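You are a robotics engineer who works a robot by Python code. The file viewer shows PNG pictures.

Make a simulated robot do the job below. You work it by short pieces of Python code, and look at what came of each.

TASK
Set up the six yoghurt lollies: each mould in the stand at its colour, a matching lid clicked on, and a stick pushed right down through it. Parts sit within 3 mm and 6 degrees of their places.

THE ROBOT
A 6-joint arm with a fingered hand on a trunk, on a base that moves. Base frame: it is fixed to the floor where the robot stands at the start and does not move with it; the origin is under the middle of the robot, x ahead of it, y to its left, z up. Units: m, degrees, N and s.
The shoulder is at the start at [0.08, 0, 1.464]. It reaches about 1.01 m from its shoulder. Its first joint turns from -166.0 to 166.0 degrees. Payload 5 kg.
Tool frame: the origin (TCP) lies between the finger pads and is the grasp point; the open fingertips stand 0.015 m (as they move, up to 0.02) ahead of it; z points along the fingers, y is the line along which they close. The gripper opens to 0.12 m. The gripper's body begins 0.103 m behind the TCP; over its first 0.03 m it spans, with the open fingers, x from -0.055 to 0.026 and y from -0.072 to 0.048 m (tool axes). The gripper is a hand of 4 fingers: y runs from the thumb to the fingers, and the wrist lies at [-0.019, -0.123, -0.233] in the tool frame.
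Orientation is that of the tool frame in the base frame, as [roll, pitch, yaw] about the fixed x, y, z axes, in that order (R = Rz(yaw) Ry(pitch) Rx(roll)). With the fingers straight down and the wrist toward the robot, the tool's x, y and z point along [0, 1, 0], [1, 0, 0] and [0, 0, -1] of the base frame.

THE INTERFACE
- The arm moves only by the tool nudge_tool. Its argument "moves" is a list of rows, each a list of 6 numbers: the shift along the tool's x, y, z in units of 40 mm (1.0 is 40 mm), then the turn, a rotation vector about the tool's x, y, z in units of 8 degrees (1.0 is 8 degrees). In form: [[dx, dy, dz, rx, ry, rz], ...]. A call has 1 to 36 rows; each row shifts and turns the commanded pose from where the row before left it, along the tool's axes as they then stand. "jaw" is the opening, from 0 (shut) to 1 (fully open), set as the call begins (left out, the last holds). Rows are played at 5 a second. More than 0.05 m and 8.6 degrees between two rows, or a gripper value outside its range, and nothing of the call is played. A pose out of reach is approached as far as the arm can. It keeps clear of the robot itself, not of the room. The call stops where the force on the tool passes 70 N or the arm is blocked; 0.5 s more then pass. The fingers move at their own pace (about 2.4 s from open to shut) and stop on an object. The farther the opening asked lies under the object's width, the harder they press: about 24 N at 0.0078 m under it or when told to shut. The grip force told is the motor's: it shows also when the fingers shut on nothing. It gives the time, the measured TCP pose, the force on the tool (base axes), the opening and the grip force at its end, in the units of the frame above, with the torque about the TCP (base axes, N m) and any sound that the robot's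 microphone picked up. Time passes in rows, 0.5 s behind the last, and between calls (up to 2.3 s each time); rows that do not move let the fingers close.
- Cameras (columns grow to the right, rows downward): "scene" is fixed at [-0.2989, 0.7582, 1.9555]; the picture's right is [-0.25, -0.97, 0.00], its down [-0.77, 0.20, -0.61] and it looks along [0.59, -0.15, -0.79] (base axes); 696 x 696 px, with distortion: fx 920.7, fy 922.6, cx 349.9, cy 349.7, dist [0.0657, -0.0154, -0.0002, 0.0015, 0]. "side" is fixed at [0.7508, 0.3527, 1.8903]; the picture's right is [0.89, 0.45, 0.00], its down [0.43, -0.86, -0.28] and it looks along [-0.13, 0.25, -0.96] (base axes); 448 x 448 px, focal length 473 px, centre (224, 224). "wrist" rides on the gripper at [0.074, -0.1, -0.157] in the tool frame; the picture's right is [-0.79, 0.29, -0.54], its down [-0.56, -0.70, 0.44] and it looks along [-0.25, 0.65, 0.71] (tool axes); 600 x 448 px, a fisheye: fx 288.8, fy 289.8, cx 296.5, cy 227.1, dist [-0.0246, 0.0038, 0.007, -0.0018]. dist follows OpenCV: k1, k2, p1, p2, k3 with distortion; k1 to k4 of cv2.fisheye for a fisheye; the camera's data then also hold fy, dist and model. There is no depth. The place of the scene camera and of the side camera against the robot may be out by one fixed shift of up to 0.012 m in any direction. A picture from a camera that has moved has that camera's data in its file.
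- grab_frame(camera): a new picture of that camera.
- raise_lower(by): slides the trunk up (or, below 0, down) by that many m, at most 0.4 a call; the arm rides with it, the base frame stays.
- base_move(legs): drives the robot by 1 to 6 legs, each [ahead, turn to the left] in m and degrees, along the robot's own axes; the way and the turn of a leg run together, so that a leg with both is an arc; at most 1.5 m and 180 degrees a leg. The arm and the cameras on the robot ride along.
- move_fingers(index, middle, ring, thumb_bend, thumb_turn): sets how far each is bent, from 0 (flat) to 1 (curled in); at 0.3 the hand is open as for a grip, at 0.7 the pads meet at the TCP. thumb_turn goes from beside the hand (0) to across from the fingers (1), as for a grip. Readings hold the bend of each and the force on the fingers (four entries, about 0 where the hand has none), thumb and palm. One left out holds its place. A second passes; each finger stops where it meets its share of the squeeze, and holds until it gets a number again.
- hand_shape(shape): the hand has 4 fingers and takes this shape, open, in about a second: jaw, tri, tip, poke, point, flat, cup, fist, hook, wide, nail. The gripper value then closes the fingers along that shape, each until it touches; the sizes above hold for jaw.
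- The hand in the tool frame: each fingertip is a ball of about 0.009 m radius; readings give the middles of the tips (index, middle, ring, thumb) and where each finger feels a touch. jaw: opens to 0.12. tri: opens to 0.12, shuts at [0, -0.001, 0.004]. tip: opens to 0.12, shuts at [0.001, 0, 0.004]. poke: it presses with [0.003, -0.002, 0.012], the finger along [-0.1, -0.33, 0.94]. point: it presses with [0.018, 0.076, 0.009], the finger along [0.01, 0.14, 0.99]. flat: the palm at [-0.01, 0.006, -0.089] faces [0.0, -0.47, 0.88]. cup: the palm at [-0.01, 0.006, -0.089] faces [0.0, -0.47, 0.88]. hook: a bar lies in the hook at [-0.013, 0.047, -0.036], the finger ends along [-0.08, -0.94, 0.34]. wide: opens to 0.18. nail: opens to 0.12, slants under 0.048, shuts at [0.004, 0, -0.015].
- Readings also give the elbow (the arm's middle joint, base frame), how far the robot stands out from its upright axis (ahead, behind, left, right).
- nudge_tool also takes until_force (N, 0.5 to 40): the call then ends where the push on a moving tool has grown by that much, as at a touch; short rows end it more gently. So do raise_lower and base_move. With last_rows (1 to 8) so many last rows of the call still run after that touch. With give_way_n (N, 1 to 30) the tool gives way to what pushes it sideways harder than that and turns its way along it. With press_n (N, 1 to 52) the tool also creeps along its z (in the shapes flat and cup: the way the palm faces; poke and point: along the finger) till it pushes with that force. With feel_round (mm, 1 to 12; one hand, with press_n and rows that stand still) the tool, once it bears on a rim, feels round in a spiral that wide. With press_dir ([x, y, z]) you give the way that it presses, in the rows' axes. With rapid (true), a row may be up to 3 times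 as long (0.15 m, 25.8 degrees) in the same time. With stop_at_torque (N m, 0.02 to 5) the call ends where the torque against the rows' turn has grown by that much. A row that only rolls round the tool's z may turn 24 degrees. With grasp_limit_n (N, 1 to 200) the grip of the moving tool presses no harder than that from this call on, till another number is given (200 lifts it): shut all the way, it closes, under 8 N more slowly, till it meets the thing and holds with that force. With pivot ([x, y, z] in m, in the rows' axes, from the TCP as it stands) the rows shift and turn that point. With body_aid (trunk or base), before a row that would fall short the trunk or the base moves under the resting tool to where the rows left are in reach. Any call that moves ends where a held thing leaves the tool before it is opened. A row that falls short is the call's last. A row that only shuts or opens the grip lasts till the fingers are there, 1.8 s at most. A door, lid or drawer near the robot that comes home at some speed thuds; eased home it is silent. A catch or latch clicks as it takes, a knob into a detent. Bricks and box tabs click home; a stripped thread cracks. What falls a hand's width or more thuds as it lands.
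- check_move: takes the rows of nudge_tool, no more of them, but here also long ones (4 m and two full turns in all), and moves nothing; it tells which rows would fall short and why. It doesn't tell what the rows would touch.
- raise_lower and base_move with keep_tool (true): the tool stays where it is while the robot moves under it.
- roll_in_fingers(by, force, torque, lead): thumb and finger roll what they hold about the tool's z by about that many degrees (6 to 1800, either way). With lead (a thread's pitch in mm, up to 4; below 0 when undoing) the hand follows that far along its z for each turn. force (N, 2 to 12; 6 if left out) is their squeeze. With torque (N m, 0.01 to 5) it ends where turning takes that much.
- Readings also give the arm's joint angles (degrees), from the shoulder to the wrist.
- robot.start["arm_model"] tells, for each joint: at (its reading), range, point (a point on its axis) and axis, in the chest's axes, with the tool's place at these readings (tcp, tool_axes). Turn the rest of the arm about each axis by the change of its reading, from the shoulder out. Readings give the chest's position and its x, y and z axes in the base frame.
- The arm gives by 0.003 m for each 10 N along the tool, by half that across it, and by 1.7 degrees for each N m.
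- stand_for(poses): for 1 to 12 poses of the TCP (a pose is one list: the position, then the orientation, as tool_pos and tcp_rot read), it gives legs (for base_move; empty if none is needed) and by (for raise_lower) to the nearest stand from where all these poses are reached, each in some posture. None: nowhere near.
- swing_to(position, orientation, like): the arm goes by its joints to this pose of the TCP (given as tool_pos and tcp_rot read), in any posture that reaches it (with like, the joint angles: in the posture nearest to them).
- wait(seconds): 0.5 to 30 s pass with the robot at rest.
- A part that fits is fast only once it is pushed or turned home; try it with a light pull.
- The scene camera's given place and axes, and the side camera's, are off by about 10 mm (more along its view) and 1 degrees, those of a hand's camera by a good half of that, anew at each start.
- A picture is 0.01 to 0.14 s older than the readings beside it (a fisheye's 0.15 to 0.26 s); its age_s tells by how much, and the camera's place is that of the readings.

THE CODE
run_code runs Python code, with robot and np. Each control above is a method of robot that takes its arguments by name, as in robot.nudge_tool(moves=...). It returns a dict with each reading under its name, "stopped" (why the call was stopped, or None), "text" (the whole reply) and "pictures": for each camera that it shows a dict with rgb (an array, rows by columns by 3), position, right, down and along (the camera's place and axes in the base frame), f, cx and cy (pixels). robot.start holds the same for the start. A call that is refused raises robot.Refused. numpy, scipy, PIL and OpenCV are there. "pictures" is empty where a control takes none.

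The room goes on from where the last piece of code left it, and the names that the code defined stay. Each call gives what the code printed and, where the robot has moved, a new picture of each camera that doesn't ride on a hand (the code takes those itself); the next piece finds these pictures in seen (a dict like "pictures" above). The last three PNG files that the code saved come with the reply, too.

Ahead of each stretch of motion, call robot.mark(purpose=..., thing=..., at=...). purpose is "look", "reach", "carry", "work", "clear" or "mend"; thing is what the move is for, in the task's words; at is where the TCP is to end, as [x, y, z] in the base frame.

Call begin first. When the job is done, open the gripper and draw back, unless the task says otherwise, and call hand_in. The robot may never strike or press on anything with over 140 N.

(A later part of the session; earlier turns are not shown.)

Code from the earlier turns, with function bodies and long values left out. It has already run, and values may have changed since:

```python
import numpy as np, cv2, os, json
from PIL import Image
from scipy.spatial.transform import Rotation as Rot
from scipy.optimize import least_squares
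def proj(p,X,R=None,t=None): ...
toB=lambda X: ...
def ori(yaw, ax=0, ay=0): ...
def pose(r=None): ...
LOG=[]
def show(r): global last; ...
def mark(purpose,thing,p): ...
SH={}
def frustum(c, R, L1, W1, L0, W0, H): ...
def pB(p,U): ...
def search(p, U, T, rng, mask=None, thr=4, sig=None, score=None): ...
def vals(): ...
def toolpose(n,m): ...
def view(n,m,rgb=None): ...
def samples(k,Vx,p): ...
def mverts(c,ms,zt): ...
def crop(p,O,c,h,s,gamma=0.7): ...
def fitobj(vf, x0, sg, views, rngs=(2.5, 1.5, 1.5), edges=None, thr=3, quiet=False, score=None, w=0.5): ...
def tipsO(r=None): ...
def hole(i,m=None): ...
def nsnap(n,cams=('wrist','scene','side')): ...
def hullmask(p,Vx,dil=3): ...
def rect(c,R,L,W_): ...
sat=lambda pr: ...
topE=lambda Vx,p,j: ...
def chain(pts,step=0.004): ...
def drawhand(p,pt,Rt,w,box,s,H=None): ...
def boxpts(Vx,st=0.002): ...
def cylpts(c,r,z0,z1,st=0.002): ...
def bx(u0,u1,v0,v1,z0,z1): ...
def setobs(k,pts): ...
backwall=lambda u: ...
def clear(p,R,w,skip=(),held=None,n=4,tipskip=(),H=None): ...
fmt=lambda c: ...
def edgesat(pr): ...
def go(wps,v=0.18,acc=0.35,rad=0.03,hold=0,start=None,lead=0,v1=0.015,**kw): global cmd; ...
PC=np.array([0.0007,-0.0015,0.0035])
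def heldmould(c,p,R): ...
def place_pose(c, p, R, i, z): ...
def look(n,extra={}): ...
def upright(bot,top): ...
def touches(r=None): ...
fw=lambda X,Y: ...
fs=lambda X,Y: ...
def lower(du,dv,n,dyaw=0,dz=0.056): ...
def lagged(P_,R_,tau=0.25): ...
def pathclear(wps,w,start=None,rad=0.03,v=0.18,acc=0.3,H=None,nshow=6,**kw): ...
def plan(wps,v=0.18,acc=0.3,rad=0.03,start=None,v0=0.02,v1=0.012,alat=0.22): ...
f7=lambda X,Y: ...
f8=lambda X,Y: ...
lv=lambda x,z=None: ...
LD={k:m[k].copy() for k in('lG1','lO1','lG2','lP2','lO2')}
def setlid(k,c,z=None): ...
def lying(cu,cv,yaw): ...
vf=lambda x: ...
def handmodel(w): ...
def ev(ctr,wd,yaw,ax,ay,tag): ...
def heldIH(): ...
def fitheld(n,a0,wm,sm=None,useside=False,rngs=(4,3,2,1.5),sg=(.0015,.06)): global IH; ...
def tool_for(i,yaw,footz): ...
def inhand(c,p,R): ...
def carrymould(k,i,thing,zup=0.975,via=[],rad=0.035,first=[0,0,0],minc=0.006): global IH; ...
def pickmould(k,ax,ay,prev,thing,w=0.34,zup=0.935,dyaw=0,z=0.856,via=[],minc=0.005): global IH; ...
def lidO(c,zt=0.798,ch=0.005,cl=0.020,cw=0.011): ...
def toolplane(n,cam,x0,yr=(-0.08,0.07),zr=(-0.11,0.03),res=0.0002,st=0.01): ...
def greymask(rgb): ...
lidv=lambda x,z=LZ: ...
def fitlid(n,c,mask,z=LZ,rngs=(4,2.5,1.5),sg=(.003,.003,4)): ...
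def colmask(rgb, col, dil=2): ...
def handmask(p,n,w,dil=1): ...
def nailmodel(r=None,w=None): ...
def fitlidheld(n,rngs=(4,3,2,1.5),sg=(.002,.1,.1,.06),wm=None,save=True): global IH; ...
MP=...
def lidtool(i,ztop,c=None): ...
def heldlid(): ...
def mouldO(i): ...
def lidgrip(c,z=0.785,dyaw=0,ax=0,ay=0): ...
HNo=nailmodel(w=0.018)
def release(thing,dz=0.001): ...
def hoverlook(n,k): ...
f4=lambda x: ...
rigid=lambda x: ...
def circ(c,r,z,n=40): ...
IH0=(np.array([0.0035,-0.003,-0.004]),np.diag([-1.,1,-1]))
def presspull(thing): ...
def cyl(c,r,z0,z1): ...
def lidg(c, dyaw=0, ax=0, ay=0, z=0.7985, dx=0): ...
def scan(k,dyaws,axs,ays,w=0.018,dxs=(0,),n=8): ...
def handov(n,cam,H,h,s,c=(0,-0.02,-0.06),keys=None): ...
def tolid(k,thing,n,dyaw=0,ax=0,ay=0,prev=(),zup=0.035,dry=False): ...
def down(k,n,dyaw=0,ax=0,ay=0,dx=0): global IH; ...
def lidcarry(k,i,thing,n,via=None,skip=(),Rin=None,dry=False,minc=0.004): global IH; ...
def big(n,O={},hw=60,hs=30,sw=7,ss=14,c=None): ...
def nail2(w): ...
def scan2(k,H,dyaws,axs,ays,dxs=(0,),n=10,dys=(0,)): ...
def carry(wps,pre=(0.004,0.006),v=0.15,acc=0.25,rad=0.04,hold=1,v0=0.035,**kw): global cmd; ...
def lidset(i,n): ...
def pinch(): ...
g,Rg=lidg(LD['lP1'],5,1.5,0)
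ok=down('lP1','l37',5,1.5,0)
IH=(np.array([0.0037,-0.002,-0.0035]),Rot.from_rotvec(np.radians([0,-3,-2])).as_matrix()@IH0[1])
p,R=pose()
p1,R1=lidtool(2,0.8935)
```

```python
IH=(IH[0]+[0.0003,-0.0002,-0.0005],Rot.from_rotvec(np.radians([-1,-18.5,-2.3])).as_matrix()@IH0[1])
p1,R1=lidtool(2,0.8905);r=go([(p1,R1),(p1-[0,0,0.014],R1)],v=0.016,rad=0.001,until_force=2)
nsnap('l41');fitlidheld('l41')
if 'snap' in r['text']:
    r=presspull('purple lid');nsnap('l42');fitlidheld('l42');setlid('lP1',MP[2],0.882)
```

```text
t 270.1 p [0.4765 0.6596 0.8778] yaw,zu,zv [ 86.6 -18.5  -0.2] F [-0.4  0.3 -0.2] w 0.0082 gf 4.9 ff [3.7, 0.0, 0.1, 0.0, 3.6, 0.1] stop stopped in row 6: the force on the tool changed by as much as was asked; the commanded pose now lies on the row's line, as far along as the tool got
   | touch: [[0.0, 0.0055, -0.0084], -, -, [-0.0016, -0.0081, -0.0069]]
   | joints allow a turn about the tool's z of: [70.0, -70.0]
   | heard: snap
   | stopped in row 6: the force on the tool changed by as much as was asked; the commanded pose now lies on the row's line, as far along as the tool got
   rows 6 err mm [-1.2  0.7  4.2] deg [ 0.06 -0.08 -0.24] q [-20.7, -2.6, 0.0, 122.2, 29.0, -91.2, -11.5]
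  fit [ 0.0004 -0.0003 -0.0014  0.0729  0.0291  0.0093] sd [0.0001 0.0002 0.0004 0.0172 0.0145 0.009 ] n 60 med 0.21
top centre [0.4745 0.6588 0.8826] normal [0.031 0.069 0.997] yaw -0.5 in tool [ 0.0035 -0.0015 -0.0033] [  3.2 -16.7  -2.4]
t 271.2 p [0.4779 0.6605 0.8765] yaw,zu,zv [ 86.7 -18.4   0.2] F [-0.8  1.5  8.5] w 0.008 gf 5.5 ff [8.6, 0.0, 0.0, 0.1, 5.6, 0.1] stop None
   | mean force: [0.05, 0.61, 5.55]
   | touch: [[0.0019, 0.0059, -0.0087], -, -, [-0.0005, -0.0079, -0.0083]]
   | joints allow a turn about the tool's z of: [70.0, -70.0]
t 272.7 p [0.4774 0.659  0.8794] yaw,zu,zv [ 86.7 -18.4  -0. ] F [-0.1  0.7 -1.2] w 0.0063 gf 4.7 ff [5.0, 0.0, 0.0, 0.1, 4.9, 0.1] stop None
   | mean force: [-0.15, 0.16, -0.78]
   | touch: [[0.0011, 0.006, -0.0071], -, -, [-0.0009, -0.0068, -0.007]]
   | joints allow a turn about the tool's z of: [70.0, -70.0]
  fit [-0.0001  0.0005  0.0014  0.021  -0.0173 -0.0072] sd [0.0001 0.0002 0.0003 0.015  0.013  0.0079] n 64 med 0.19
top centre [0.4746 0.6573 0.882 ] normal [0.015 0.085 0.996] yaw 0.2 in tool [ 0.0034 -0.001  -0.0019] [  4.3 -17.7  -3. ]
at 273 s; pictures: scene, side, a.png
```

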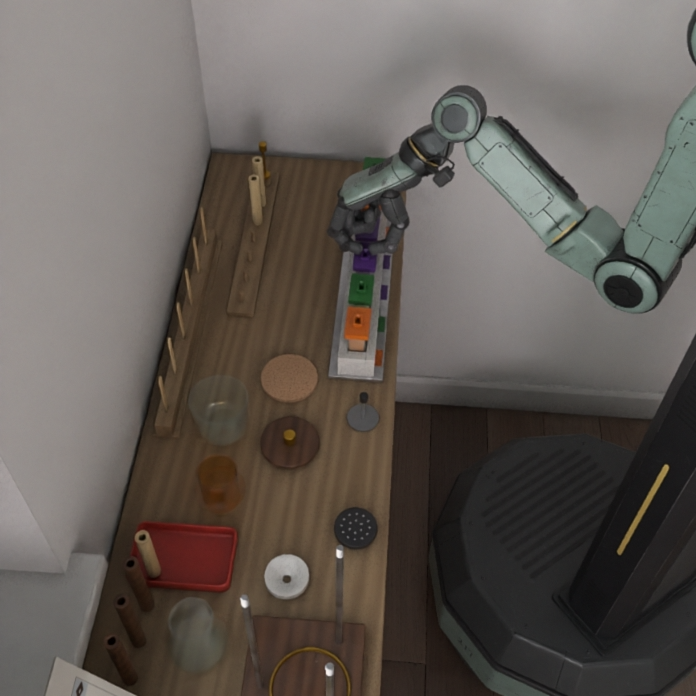

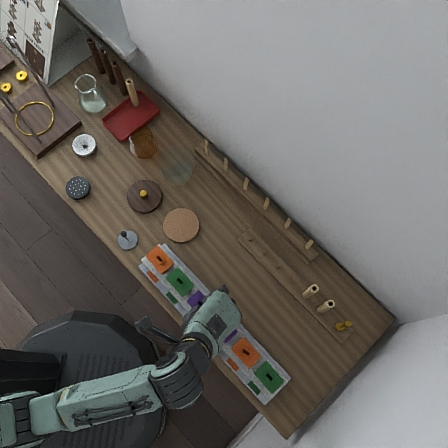

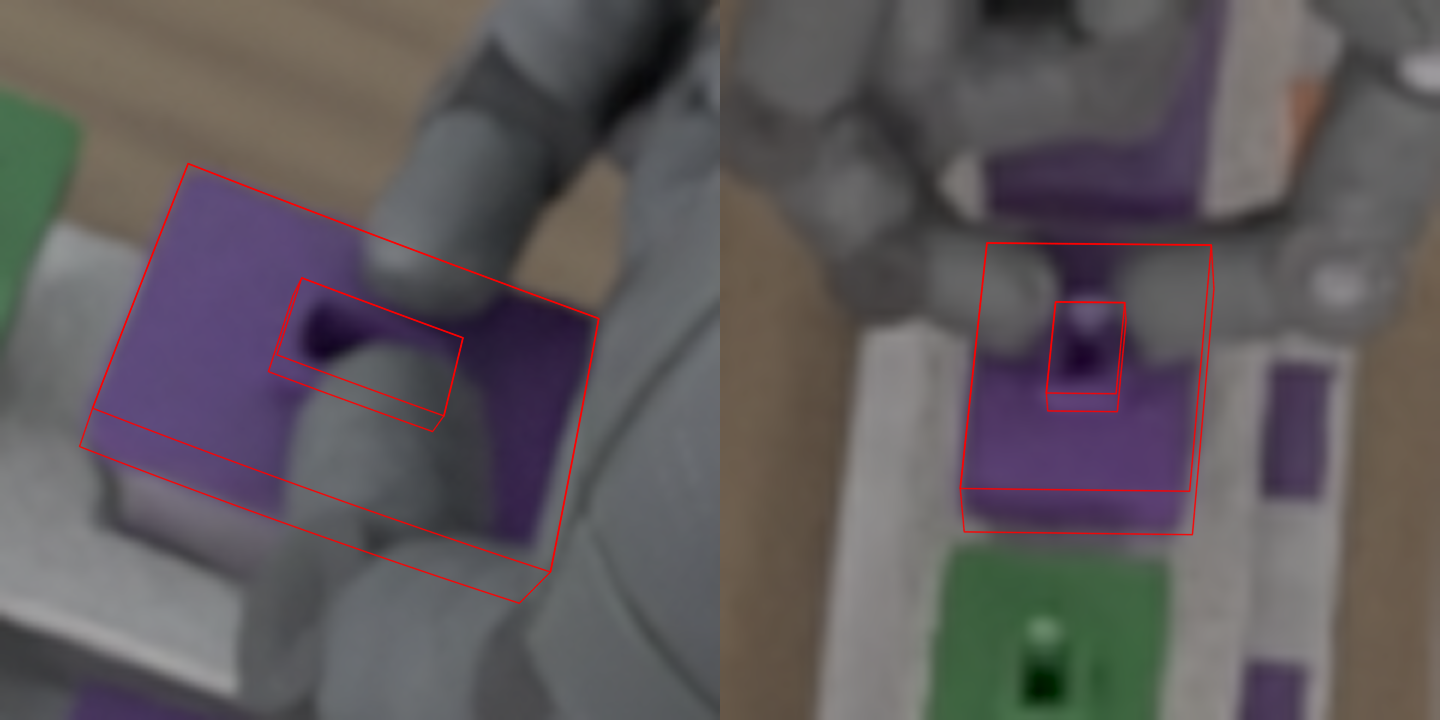

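```python
import re
for t in LOG:
    if 'shape: tip' in t:
        w=float(re.search(r'grip_width: ([-\d.e]+)',t).group(1))
        if w<0.027: print(w,re.search(r'fingertips: (.*)',t).group(1),re.search(r'bend: (.*)',t).group(1))
ST={i+1:[u,v] for i,(u,v) in enumerate(zip((0.202,0.269,0.338,0.406,0.474,0.543),(0.927,0.928,0.929,0.930,0.931,0.931)))}
def stickO(top,R=np.eye(3),L=0.08,W=0.010):
    # outline in the stick's mid plane; top = apex; R[:,0] width, R[:,2] up
    t=np.linspace(0,np.pi,9);a=np.c_[W/2*np.cos(t),0*t,-W/2+W/2*np.sin(t)];b=np.c_[-W/2*np.cos(t),0*t,-L+W/2-W/2*np.sin(t)]
    return np.vstack([a,b])@R.T+top
m=vals();O={'s%d'%i:stickO(np.r_[ST[i],0.895],L=0.085) for i in ST}
Image.fromarray(np.hstack([crop(view('l36',m),O,[0.45,0.93,0.86],110,4),crop(view('l3',m),O,[0.3,0.93,0.86],110,4)])).save('a.png')
Image.fromarray(np.hstack([crop(view('scene',m,SH['l42']['scene']['rgb']),O,[0.37,0.93,0.86],125,4)[:,250:750],crop(view('side',m,SH['l42']['side']['rgb']),O,[0.37,0.93,0.86],100,5)])).save('b.png')
for k,v in handmodel(0.012).items(): print(k,(v[:,1]+v[:,3]).max().round(4),v[np.argmax(v[:,1]+v[:,3])].round(3))
for ax in(8,10,12,15,18):
    R=ori(90.5,ax,0);p=np.r_[ST[6],0.887]-R@PC
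    print(ax,fmt(clear(p,R,0.012,skip=('stick6',),n=5)))
```

```text
0.0232 [[0.0027, 0.0193, 0.0051], [-0.0106, -0.004, -0.0631], [-0.033, -0.008, -0.0719], [0.0001, -0.0237, 0.0023]] [0.63, 0.97, 0.99, 0.61, 1.0]
0.0236 [[0.0012, 0.0191, 0.0046], [-0.011, -0.0029, -0.0692], [-0.0335, -0.0054, -0.0781], [0.0001, -0.0237, 0.0023]] [0.63, 1.0, 1.0, 0.61, 1.0]
0.023 [[0.0012, 0.0191, 0.0046], [-0.011, -0.0029, -0.0692], [-0.0335, -0.0054, -0.0781], [-0.0001, -0.0228, 0.0024]] [0.63, 1.0, 1.0, 0.61, 1.0]
0.0251 [[0.0021, 0.0166, 0.0051], [-0.0117, -0.0052, -0.0622], [-0.0332, -0.008, -0.0713], [0.0002, -0.0237, 0.0026]] [0.64, 0.96, 0.98, 0.6, 1.0]
0.024 [[0.0007, 0.0178, 0.0048], [-0.0109, -0.0034, -0.0697], [-0.0329, -0.0047, -0.077], [0.0011, -0.0227, 0.0026]] [0.64, 1.0, 1.0, 0.6, 1.0]
0.0255 [[0.0021, 0.0177, 0.0053], [-0.0109, -0.0034, -0.0697], [-0.0329, -0.0047, -0.077], [0.0011, -0.0227, 0.0026]] [0.64, 1.0, 1.0, 0.6, 1.0]
0.0228 [[0.0013, 0.0181, 0.0047], [-0.0109, -0.0046, -0.0624], [-0.0327, -0.008, -0.0722], [0.0002, -0.0235, 0.003]] [0.63, 0.97, 0.99, 0.61, 1.0]
0.0224 [[0.0013, 0.0181, 0.0047], [-0.0107, -0.0028, -0.0699], [-0.0344, -0.0048, -0.0779], [0.0002, -0.0235, 0.003]] [0.63, 1.0, 1.0, 0.61, 1.0]
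0.0223 [[0.0013, 0.0181, 0.0047], [-0.0107, -0.0028, -0.0699], [-0.0344, -0.0048, -0.0779], [0.0002, -0.0235, 0.003]] [0.63, 1.0, 1.0, 0.61, 1.0]
0.0224 [[0.0013, 0.0181, 0.0047], [-0.0107, -0.0028, -0.0699], [-0.0344, -0.0048, -0.0779], [0.0002, -0.0235, 0.003]] [0.63, 1.0, 1.0, 0.61, 1.0]
0.0212 [[0.0023, 0.0169, 0.0051], [-0.0116, -0.0038, -0.0629], [-0.0323, -0.0085, -0.0715], [-0.0004, -0.0225, 0.0028]] [0.64, 0.97, 0.98, 0.61, 1.0]
0.02 [[0.0023, 0.0169, 0.0051], [-0.0115, -0.0022, -0.0684], [-0.0341, -0.0049, -0.0777], [0.0011, -0.0224, 0.0039]] [0.63, 1.0, 1.0, 0.61, 1.0]
0.0038 [[0.003, 0.0097, 0.0049], [-0.0109, -0.0045, -0.0561], [-0.0334, -0.0094, -0.0654], [0.0002, -0.015, 0.0032]] [0.67, 0.93, 0.95, 0.67, 1.0]
0.0228 [[0.0009, 0.02, 0.0048], [-0.0109, -0.0045, -0.0561], [-0.0326, -0.0081, -0.0659], [-0.0007, -0.0229, 0.0029]] [0.61, 0.93, 0.95, 0.62, 1.0]
0.0228 [[0.0009, 0.02, 0.0048], [-0.0109, -0.0045, -0.0561], [-0.0326, -0.0081, -0.0659], [-0.0007, -0.0229, 0.0029]] [0.61, 0.93, 0.95, 0.62, 1.0]
0.0238 [[0.0009, 0.02, 0.0048], [-0.012, -0.0036, -0.0551], [-0.0326, -0.0081, -0.0659], [0.0006, -0.0238, 0.0025]] [0.6, 0.93, 0.95, 0.61, 1.0]
0.0231 [[0.0015, 0.0184, 0.0037], [-0.0112, -0.0051, -0.0641], [-0.0326, -0.008, -0.0732], [0.0004, -0.0231, 0.0035]] [0.62, 0.98, 0.99, 0.62, 1.0]
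0.0231 [[0.0015, 0.0184, 0.0037], [-0.011, -0.0036, -0.0691], [-0.0332, -0.006, -0.0771], [0.0004, -0.0231, 0.0035]] [0.62, 1.0, 1.0, 0.62, 1.0]
0.0205 [[0.0012, 0.0206, 0.0062], [-0.0106, -0.0035, -0.0692], [-0.0334, -0.0053, -0.078], [-0.0001, -0.0218, 0.0026]] [0.61, 1.0, 1.0, 0.62, 1.0]
0.0246 [[0.0016, 0.0184, 0.0051], [-0.0115, -0.0048, -0.0602], [-0.0332, -0.0074, -0.0701], [-0.0006, -0.0241, 0.0031]] [0.63, 0.96, 0.98, 0.61, 1.0]
0.0246 [[0.0006, 0.019, 0.0048], [-0.0111, -0.0033, -0.0686], [-0.0324, -0.0048, -0.0783], [-0.0006, -0.0241, 0.0031]] [0.63, 1.0, 1.0, 0.61, 1.0]
0.0246 [[0.0006, 0.019, 0.0048], [-0.0111, -0.0033, -0.0686], [-0.0324, -0.0048, -0.0783], [0.0002, -0.0226, 0.0037]] [0.63, 1.0, 1.0, 0.61, 1.0]
itip 0.035 [ 0.004  0.025 -0.012  0.01 ]
index 0.0465 [ 0.008  0.036 -0.035  0.011]
ttip -0.0065 [ 0.    -0.017  0.002  0.01 ]
thumb -0.0177 [ 0.001 -0.029 -0.018  0.012]
mid 0.048 [-0.01   0.036 -0.085  0.012]
ring 0.044 [-0.034  0.032 -0.087  0.012]
palm 0.05 [-0.005  0.035 -0.09   0.015]
wrist -0.028 [-0.019 -0.062 -0.155  0.034]
cam -0.077 [ 0.015 -0.085 -0.175  0.008]
8 index/backwall -1 mid/backwall 2 palm/backwall 4 ring/backwall 5 itip/backwall 8
10 index/backwall 1 mid/backwall 3 ring/backwall 6 palm/backwall 7 itip/backwall 8
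12 index/backwall 3 mid/backwall 5 ring/backwall 8 itip/backwall 9 palm/backwall 11
15 index/backwall 5 mid/backwall 8 itip/backwall 10 ring/backwall 11 palm/backwall 16
18 index/backwall 7 mid/backwall 10 itip/backwall 11 ring/backwall 14 palm/backwall 21
at 273 s; pictures: a.png, b.png
```

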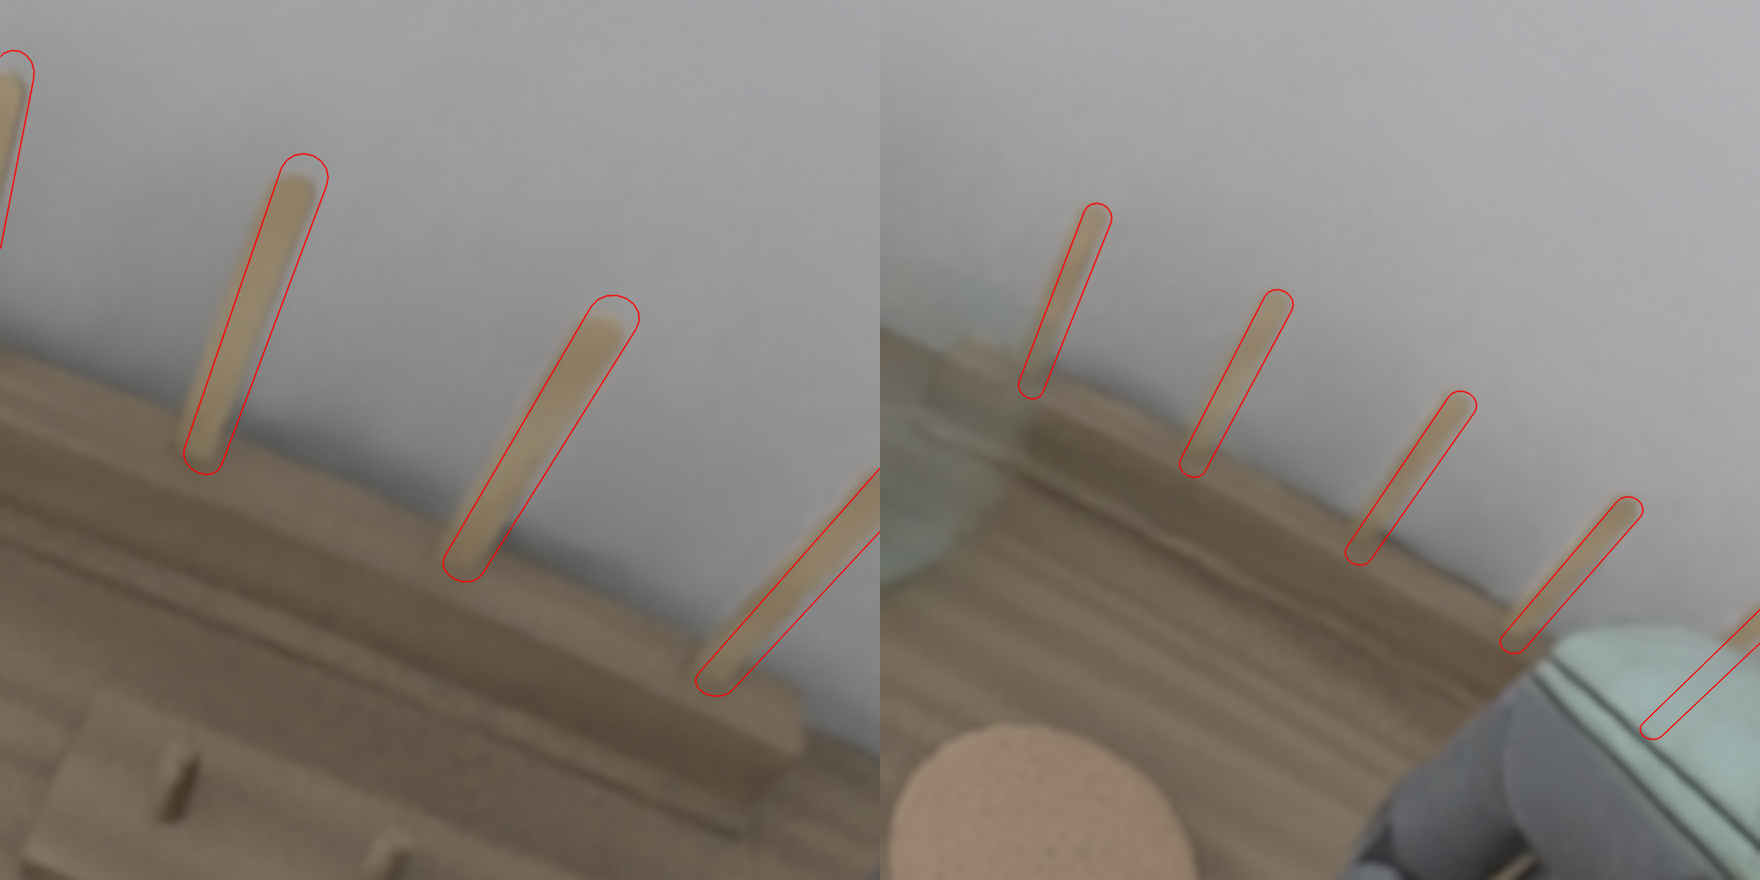

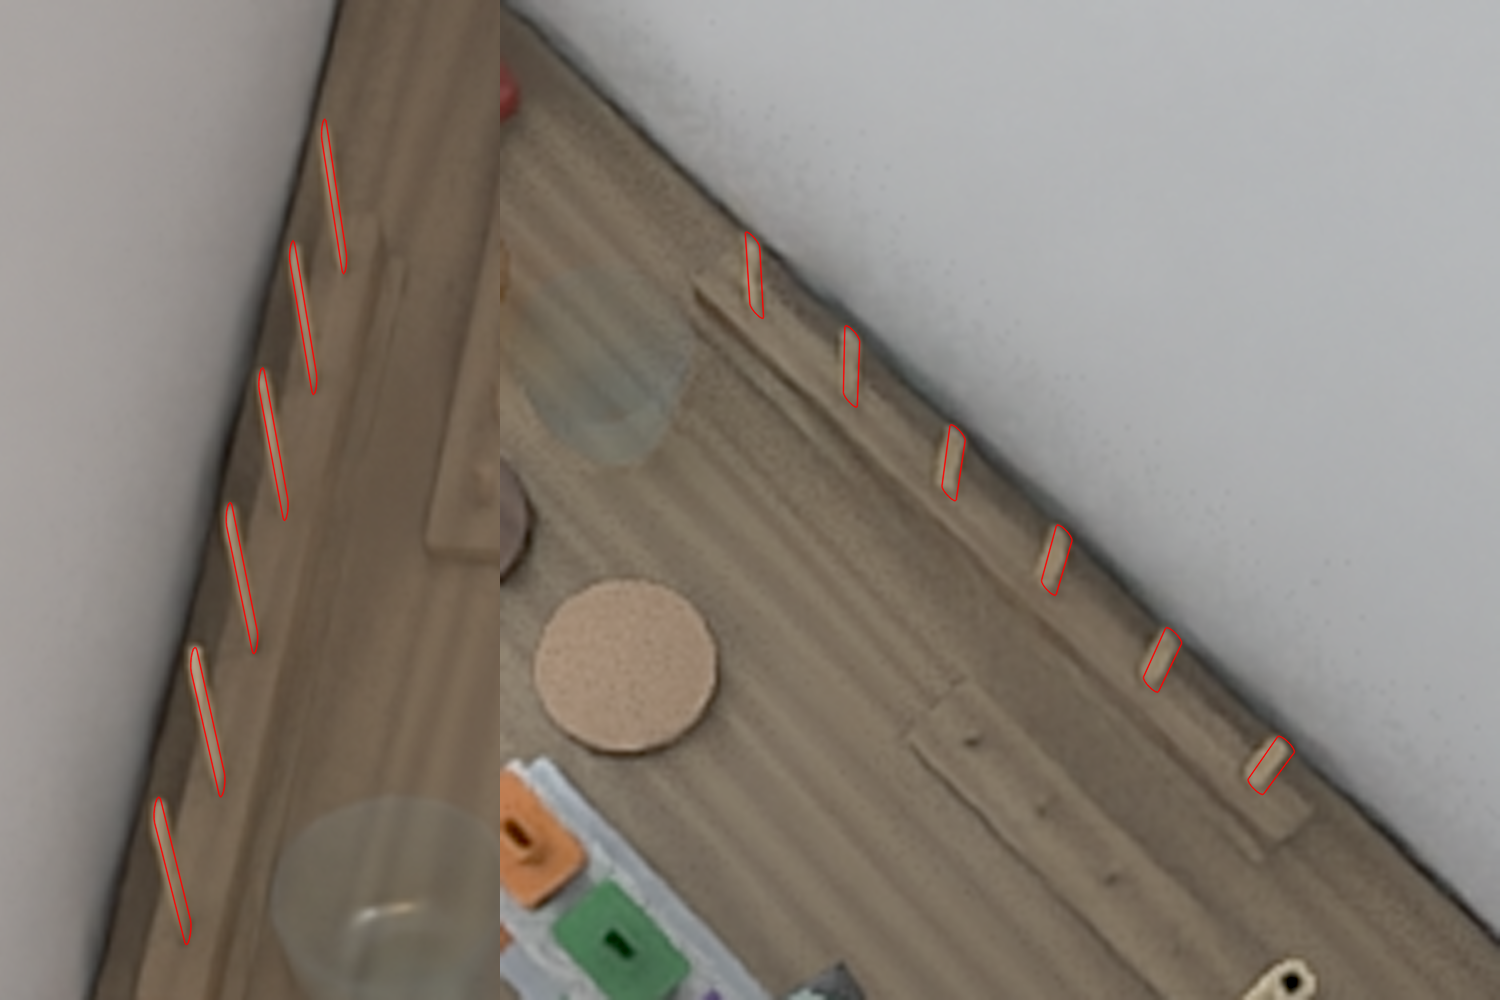

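```python
ims=[]
for n,c in(('l36',[0.474,0.93,0.87]),('l37',[0.474,0.93,0.87]),('t8',[0.543,0.93,0.87]),('l20',[0.543,0.93,0.87]),('gmG2',[0.338,0.93,0.87]),('t3',[0.543,0.93,0.85])):
    ims.append(crop(view(n,m),{'s%d'%i:stickO(np.r_[ST[i],0.892],L=0.082) for i in ST},c,56,5))
Image.fromarray(np.vstack([np.hstack(ims[:3]),np.hstack(ims[3:])])).save('a.png')
```

```text
at 273 s; pictures: a.png
```

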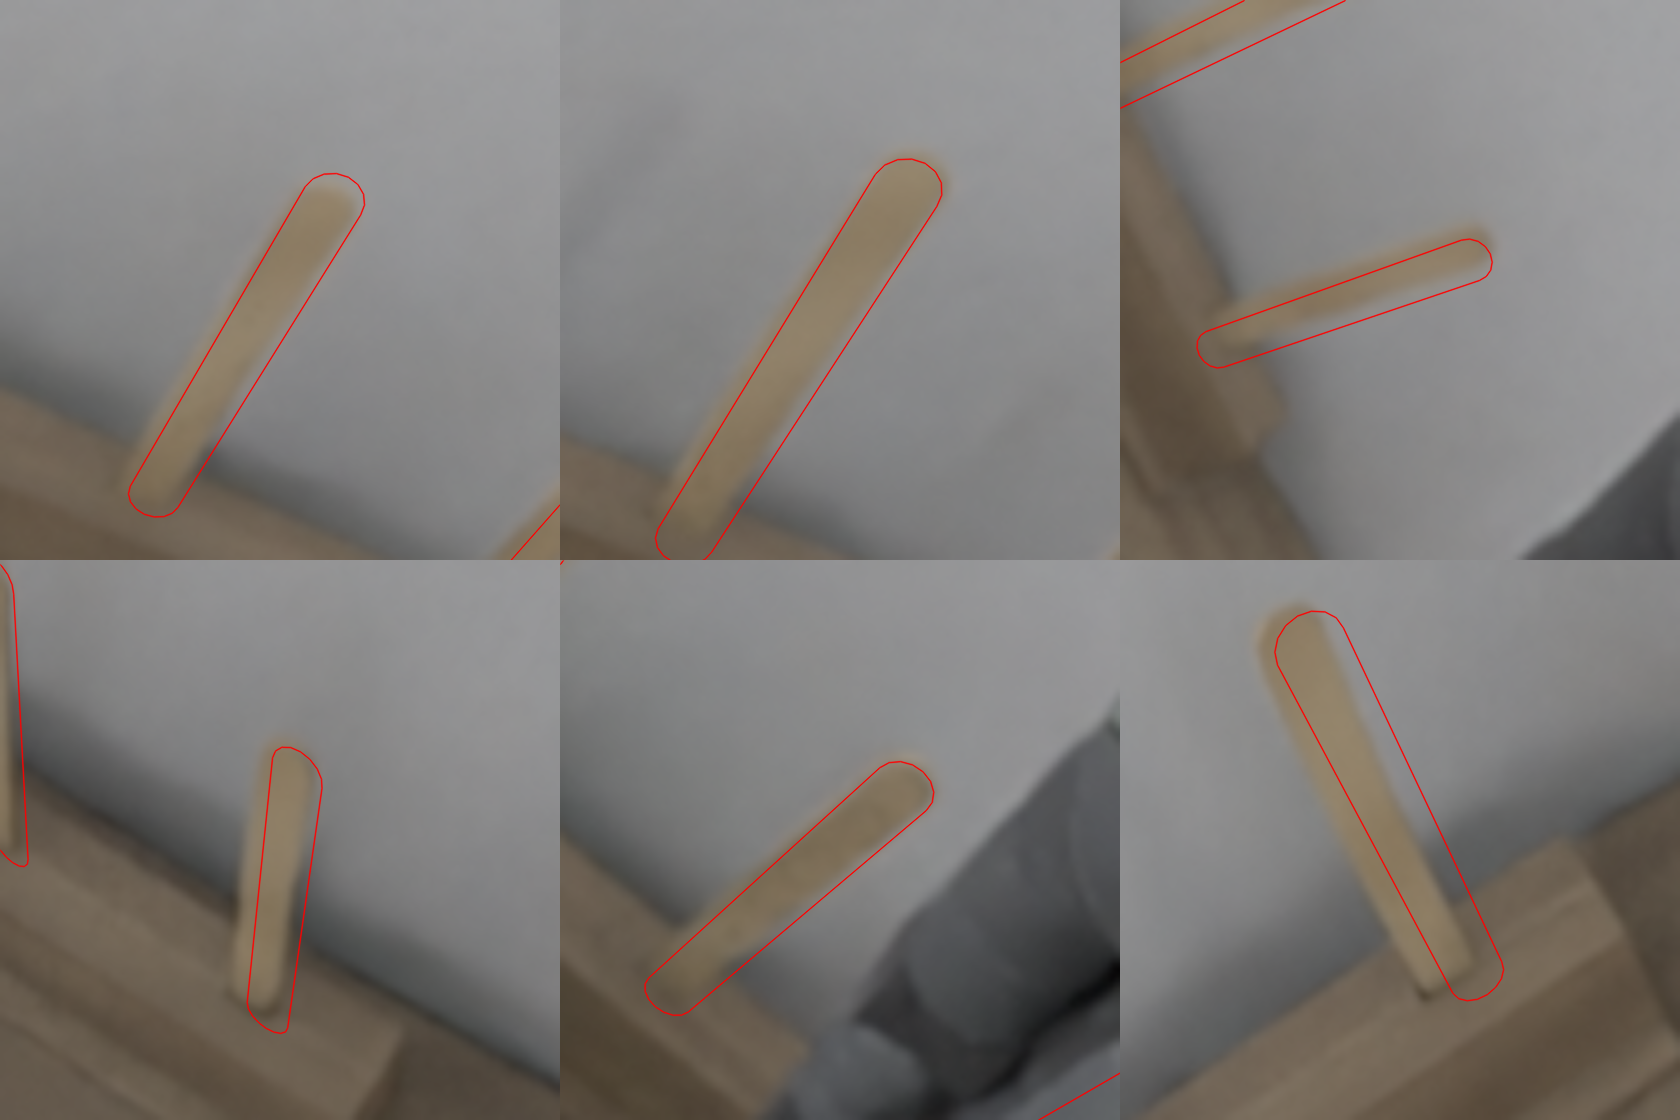

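```python
SW,STH=0.0096,0.0022
def stickpts(top,R,L,W,T,cam,zr=(0.0,1.0),topend=True,botend=False,st=0.003):
    # local outline points (x,y,z) with silhouette side chosen for the camera; tangents; flags for x scale and bottom anchoring
    z0=max(W/2,zr[0]);z1=min(L-W/2,zr[1]);zz=-np.arange(z0+0.0005,z1,st);P=[];N=[];B=[]
    for s_ in(1,-1): P+=[(s_*0.5,0,z) for z in zz];N+=[(s_,0,0)]*len(zz);B+=[0]*len(zz)
    for on,sg_,b in((topend,1,1),(botend,-1,2)):
        if on:
            for t in np.radians([30,50,70,90,110,130,150]): P.append((0.5*np.cos(t),0,sg_*0.5*np.sin(t)));N.append((np.cos(t),0,sg_*np.sin(t)));B.append(b)
    P=np.array(P,float);N=np.array(N,float);B=np.array(B);Tg=np.c_[-N[:,2],0*N[:,0],N[:,0]]
    def X(top,R,L,W,T,sy):
        z=np.where(B==0,P[:,2],np.where(B==1,-W/2+P[:,2]*W,-L+W/2+P[:,2]*W));return np.c_[P[:,0]*W,sy*T/2,z]@R.T+top
    U=X(top,R,L,W,T,np.zeros(len(P)));d=U-toB(cam['position']);nn=np.cross(d,Tg@R.T);nn*=np.sign((nn*(N@R.T)).sum(1))[:,None];sy=np.sign(nn@R[:,1])
    return (lambda top,R,L,W,T:X(top,R,L,W,T,sy)),Tg@R.T
def fitstick(fx,x0,sg,views,rngs=(3,2,1.5),w=0.5,quiet=False,thr=2.5):
    # fx(x,j)->(top,R,L,W,T) ; views: (cam,mask,kw)
    x0=np.array(x0,float);sg=np.array(sg,float);x_=x0.copy()
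    for rng in rngs:
        ob=[]
        for j,(p,mask,kw_) in enumerate(views):
            a=fx(x_,j);F,Tg=stickpts(*a,p,**kw_);e,nn,ok=search(p,F(*a),Tg,rng,mask,thr)
            if ok.any(): ob.append((j,p,F,e,nn,ok))
        rr=lambda x:np.concatenate([((pB(p,F(*fx(x,j)))-e)*nn).sum(1)[ok] for j,p,F,e,nn,ok in ob])
        def f(z):
            r=rr(x0+z*sg)/w;return np.r_[np.sign(r)*np.sqrt(2*np.log1p(r*r/2)),z]
        s=least_squares(f,(x_-x0)/sg,max_nfev=20);x_=x0+s.x*sg
    sd_=np.sqrt(np.diag(np.linalg.inv(s.jac.T@s.jac)))*sg;r=rr(x_)
    if not quiet: print('  fit',x_.round(4),'sd',sd_.round(4),'n',[int(o[5].sum()) for o in ob],'med',np.median(np.abs(r)).round(2))
    return x_
def hmask(n,p,dil=4):
    pt,Rt=toolpose(n,vals());mk=np.zeros(p['rgb'].shape[:2],np.uint8);r=SH[n]['r']
    H=nailmodel(r) if r['shape']=='nail' else handmodel(r['grip_width'])
    for k,S_ in H.items():
        if p.get('model')=='fisheye' and k in('cam','wrist'): continue
        X=S_[:,:3]@Rt.T+pt;uv=proj(p,X);rr=np.arcsin(np.clip(S_[:,3]/np.linalg.norm(X-p['position'],axis=1),0,1))*p['f']
        for (u,v),r_ in zip(uv,rr): cv2.circle(mk,(int(round(u)),int(round(v))),int(round(r_+dil)),1,-1)
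    return mk>0
WV={n:(lambda p:(p,hmask(n,p)))(view(n,m)) for n in('l3','l6','l13','l15','l20','l21','l25','l31','l36','l37','l40','n1','n2','gmG2','gmP2','t3','t7','t8','amP1')}
SS={}
for i in ST:
    c=np.r_[ST[i],0.893];vs=[(p,mk,dict(zr=(0,0.055))) for n,(p,mk) in WV.items() if np.linalg.norm(toB(p['position'])-c)<0.33 and np.linalg.norm(pB(p,c)[0]-[296,227])<230 and 8<pB(p,c)[0][1]<440]
    vs+=[(view('side',m,SH['l42']['side']['rgb']),None,dict(zr=(0,0.07))),(view('scene',m,SH['l42']['scene']['rgb']),None,dict(zr=(0,0.07)))]
    fx=lambda x,j:(x[:3],Rot.from_rotvec(np.radians(x[3:6])).as_matrix(),0.1,x[6],x[7])
    SS[i]=fitstick(fx,[*c,0,0,0.6,0.0096,0.0022],[.003,.003,.003,2,2,3,.001,.001],vs)
```

```text
fit [0.2023 0.9272 0.8926 0.9925 2.5018 1.3072 0.0107 0.0007] sd [0.0002 0.0002 0.0003 0.3277 0.3267 1.5903 0.0004 0.0004] n [41, 2, 51, 51] med 0.31
  fit [0.2695 0.9279 0.8934 0.0298 1.6915 0.5782 0.0098 0.0019] sd [0.0001 0.0002 0.0002 0.2734 0.2183 1.6227 0.0001 0.0003] n [41, 41, 12, 51, 51] med 0.25
  fit [ 0.3376  0.9289  0.893  -0.2317  1.9627  1.6194  0.0099  0.0016] sd [0.0001 0.0002 0.0002 0.3086 0.1879 1.8131 0.0001 0.0003] n [41, 41, 39, 26, 51, 51] med 0.28
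  fit [0.4055 0.9295 0.893  0.4186 1.3287 3.9358 0.0099 0.0019] sd [0.0001 0.0002 0.0001 0.2602 0.1421 1.898  0.0001 0.0003] n [41, 41, 34, 41, 41, 41, 41, 51, 51] med 0.27
  fit [0.474  0.9305 0.8928 0.2314 1.4572 5.8013 0.0096 0.0021] sd [0.0001 0.0002 0.0001 0.2638 0.1474 1.8881 0.0001 0.0003] n [41, 41, 34, 41, 33, 41, 41, 41, 51, 51] med 0.35
  fit [0.5422 0.9304 0.893  0.4616 2.1207 0.593  0.0097 0.0017] sd [0.0001 0.0001 0.0001 0.2121 0.1347 1.0791 0.0001 0.0002] n [41, 41, 41, 38, 34, 41, 10, 41, 39, 51, 51] med 0.42
at 273 s; pictures: none, as the robot has not moved
```

```python
SS[6][1]=0.9307
PCs=np.array([0.0013,-0.002,0.004]);AXS=13
def stickgrip(i,ax=None,top=None,dz=0.009):
    R=ori(90.6,AXS if ax is None else ax,0);t=SS[i][:3] if top is None else top
    return t+[-0.0003,0,-dz]-R@PCs,R
for i in SS: setobs('stick%d'%i,boxpts(frustum(SS[i][:3],np.eye(3),.01,.002,.01,.002,.08),0.0015))
g,Rg=stickgrip(6);print(g,fmt(clear(g,Rg,0.011,skip=('stick6',),n=5)))
p,R=pose();Rm=ori(90,4,0);pm=np.array([p[0]+0.008,p[1]+0.03,0.935])
cl=pathclear([(p+[0,0,0.025],R),(pm,Rm)],0.018,H=HNo,rad=0.02,skip=('lP1','mP2'));print('open hand',fmt(clear(pm,Rm,0.12,n=3)))
r=release('purple lid',0.0015)
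if max(r['finger forces'])<0.5 and cl>0.005:
    p,R=pose();mark('clear','purple lid',pm);go([(p+[0,0,0.025],R),(pm,Rm)],rad=0.02)
    mark('reach','stick',g);r=show(robot.hand_shape(shape='tip'));print(r['fingertips'])
    p,R=pose();hv=g+[0,-0.003,0.03]
    wps=[(np.array([hv[0],hv[1]-0.05,0.938]),Rg),(hv,Rg)]
    P_,R_=plan(wps,0.1,0.25,0.04);print(len(P_));print(P_[:,1].round(3))
    pathclear(wps,0.011,rad=0.04,v=0.1)
```

```text
[0.5431899  0.93176249 0.88836408] index/backwall 4 mid/backwall 6 ring/backwall 9 itip/backwall 10 palm/backwall 12
rows 8 path clearance: ring/lP2 13 ring/mP1 21 ttip/lG1 49 thumb/table 139 index/backwall 226
open hand ttip/lP1 39 ttip/mP2 44 ttip/lP2 48
t 273.6 p [0.4782 0.6589 0.8783] yaw,zu,zv [ 86.7 -18.4  -0. ] F [0.1 0.5 0.4] w 0.0101 gf 0.2 ff [0.0, 0.0, 0.0, 0.0, 0.0, 0.0] stop None
   | joints allow a turn about the tool's z of: [70.0, -70.0]
t 275.6 p [0.4846 0.6895 0.9353] yaw,zu,zv [89.6  0.3  3.9] F [-0.2  0.2 -0.2] w 0.0201 gf 0.1 ff [0.0, 0.1, 0.0, 0.1, 0.0, 0.0] stop None
   | joints allow a turn about the tool's z of: [80.0, -60.0]
   rows 7 err mm [-0.8  0.5  0.3] deg [ 0.1  -0.33  0.38] q [-31.4, 0.9, 0.0, 130.8, 11.7, -92.3, -13.7]
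t 276.5 p [0.4848 0.6893 0.9351] yaw,zu,zv [89.5  0.2  3.8] F [-0.5  0.1  0. ] w 0.1118 gf 0.0 ff [0.0, 0.0, 0.0, 0.1, 0.1, 0.0] stop None
[[0.0003, 0.0687, 0.0023], [-0.011, -0.0038, -0.0561], [-0.0322, -0.0088, -0.066], [0.0018, -0.0691, 0.0028]]
15
[0.689 0.698 0.715 0.734 0.753 0.772 0.791 0.81  0.829 0.848 0.868 0.887 0.906 0.922 0.929]
rows 14 path clearance: index/backwall 7 ttip/stick6 15 ttip/lP1 31 ttip/mP2 40 ttip/lP2 46 ttip/mP1 52
at 277 s; pictures: scene, side
```

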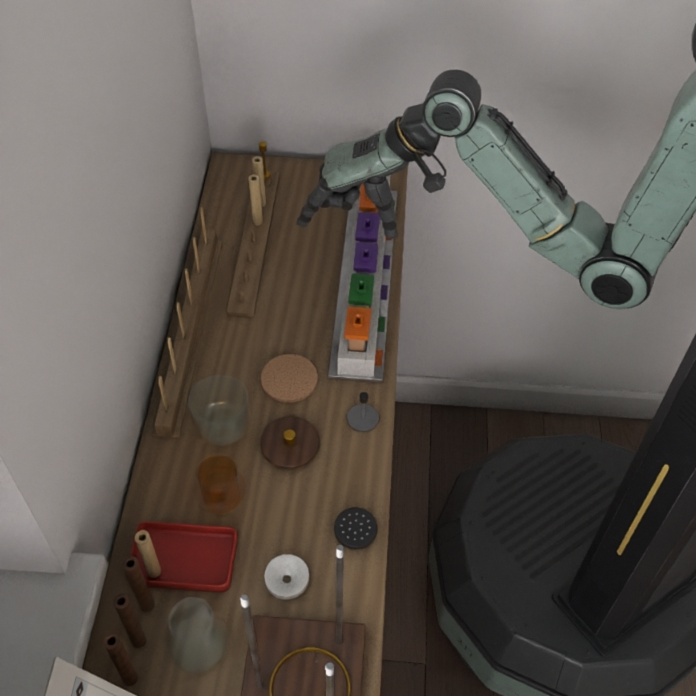

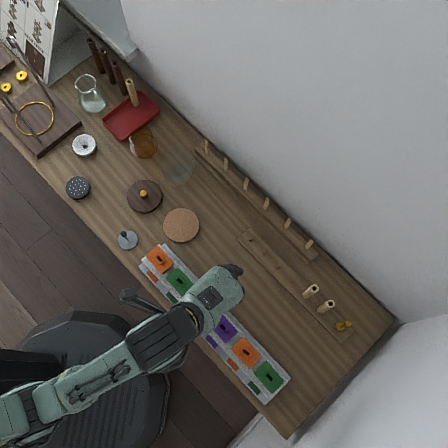

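```python
r=go(wps,v=0.1,acc=0.25,rad=0.04,hold=1,jaw=0.095,grasp_limit_n=10);print(r['fingertips'][0],r['fingertips'][3])
def stickhover(i,n):
    s=nsnap(n);m=vals();pw=view(n,m);ps=view('scene',m,s['scene']['rgb'])
    fx=lambda x,j:(x[:3],Rot.from_rotvec(np.radians(SS[i][3:6]*[1,1,0]+[0,0,0.6])).as_matrix(),0.1,0.0099,0.002)
    x=fitstick(fx,SS[i][:3],[.002,.001,.001],[(pw,hmask(n,pw,1),dict(zr=(0,0.05),topend=False)),(ps,hmask(n,ps,1),dict(zr=(0,0.07),topend=False))]);print('shift',((x-SS[i][:3])*1000).round(1))
    O={'s':stickO(x,fx(x,0)[1],0.08)};O.update(tipsO());c=x+[0,0,0.003]
    Image.fromarray(np.hstack([crop(pw,O,c,84,5),crop(ps,O,c,52,8)[:832].repeat(1,0)[:832]]) if 0 else np.hstack([crop(pw,O,c,80,5),crop(ps,O,c,50,8)])).save('a.png');return x
top=stickhover(6,'s1')
```

```text
t 282.1 p [0.5414 0.9304 0.9176] yaw,zu,zv [90.8 -0.5 12.8] F [-0.1 -0.4 -0.3] w 0.0134 gf 0.0 ff [0.1, 0.1, 0.1, 0.1, 0.0, 0.0] stop None
   | joints allow a turn about the tool's z of: [140.0, -90.0]
   rows 15 err mm [-1.7  1.7 -0.8] deg [ 0.2   0.36 -0.23] q [-32.2, 25.8, 0.0, 87.3, 15.8, -65.5, -18.9]
[0.0014, 0.0148, 0.0052] [-0.0005, -0.0142, 0.0031]
  fit [0.5407 0.9303 0.893 ] sd [0.0002 0.0002 0.001 ] n [27, 44] med 0.19
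shift [-1.5 -0.4  0. ]
at 282 s; pictures: scene, side, a.png
```

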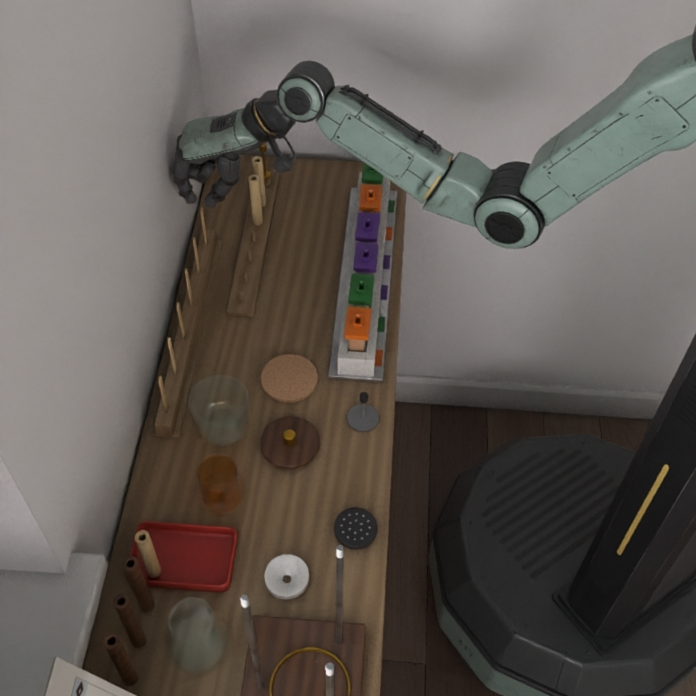

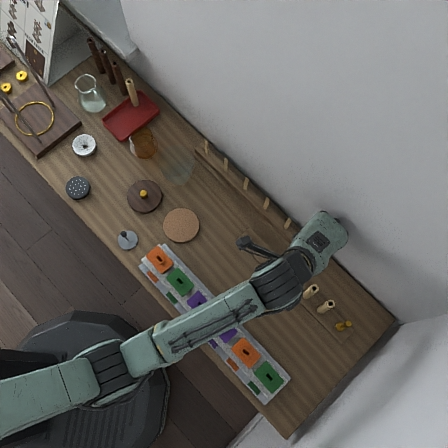

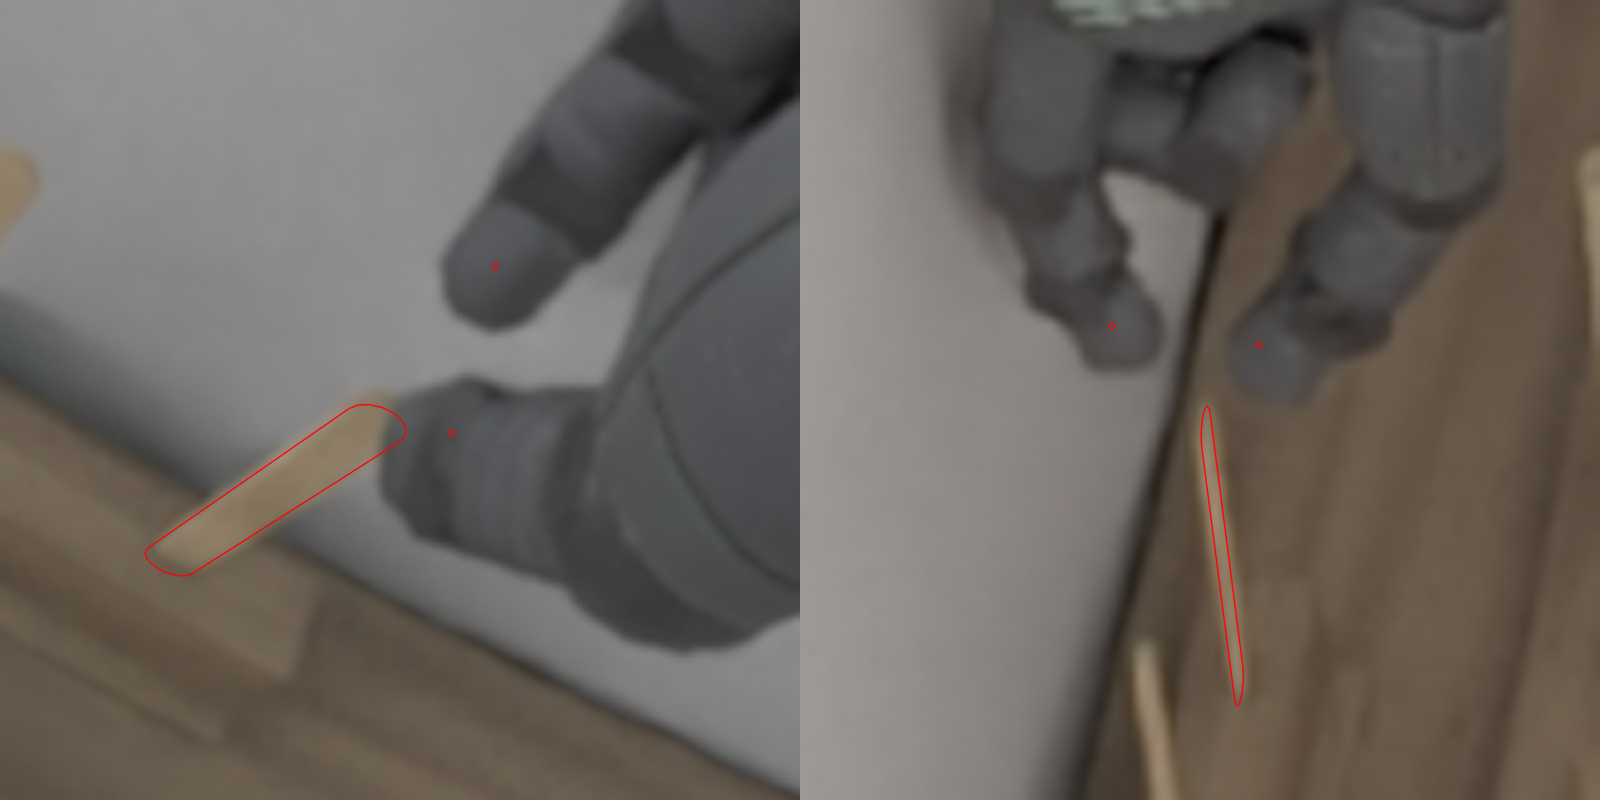

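```python
PCs=np.array([0.0008,-0.001,0.004])
g,Rg=stickgrip(6,top=np.array([0.5412,0.9305,0.893]));mark('reach','stick',g)
r=go([(g,Rg)],v=0.025,until_force=2)
if r['stopped'] is None:
    s=nsnap('s2');Image.fromarray(big('s2',hw=84,sw=5,hs=42,ss=10,c=g)).save('b.png')
    r=show(robot.nudge_tool(moves=[[0]*6]*4,jaw=0,grasp_limit_n=6));print(r['fingertips'][0],r['fingertips'][3])
    s=nsnap('s3');Image.fromarray(big('s3',hw=84,sw=5,hs=42,ss=10,c=g)).save('a.png')
```

```text
t 283.7 p [0.5426 0.9295 0.889 ] yaw,zu,zv [90.8 -0.5 12.9] F [ 0.1  0.4 -0.3] w 0.0134 gf 0.0 ff [0.0, 0.0, 0.0, 0.1, 0.0, 0.0] stop None
   | joints allow a turn about the tool's z of: [140.0, -90.0]
   rows 6 err mm [ 0.9 -1.1  0.9] deg [ 0.1   0.36 -0.23] q [-32.1, 24.7, 0.0, 83.9, 16.5, -61.3, -20.4]
t 285.8 p [0.5426 0.9292 0.8891] yaw,zu,zv [90.9 -0.4 12.9] F [-0.2  0.   0.1] w 0.0003 gf 6.3 ff [4.6, 0.0, 0.0, 0.1, 4.5, 0.0] stop None
   | mean force: [0.11, 0.07, 0.11]
   | touch: [[0.002, 0.0029, 0.0031], -, -, [0.0009, -0.0001, 0.0053]]
   | joints allow a turn about the tool's z of: [140.0, -90.0]
[0.0031, 0.0085, 0.0052] [0.0003, -0.0077, 0.0028]
at 286 s; pictures: scene, side, b.png, a.png
```

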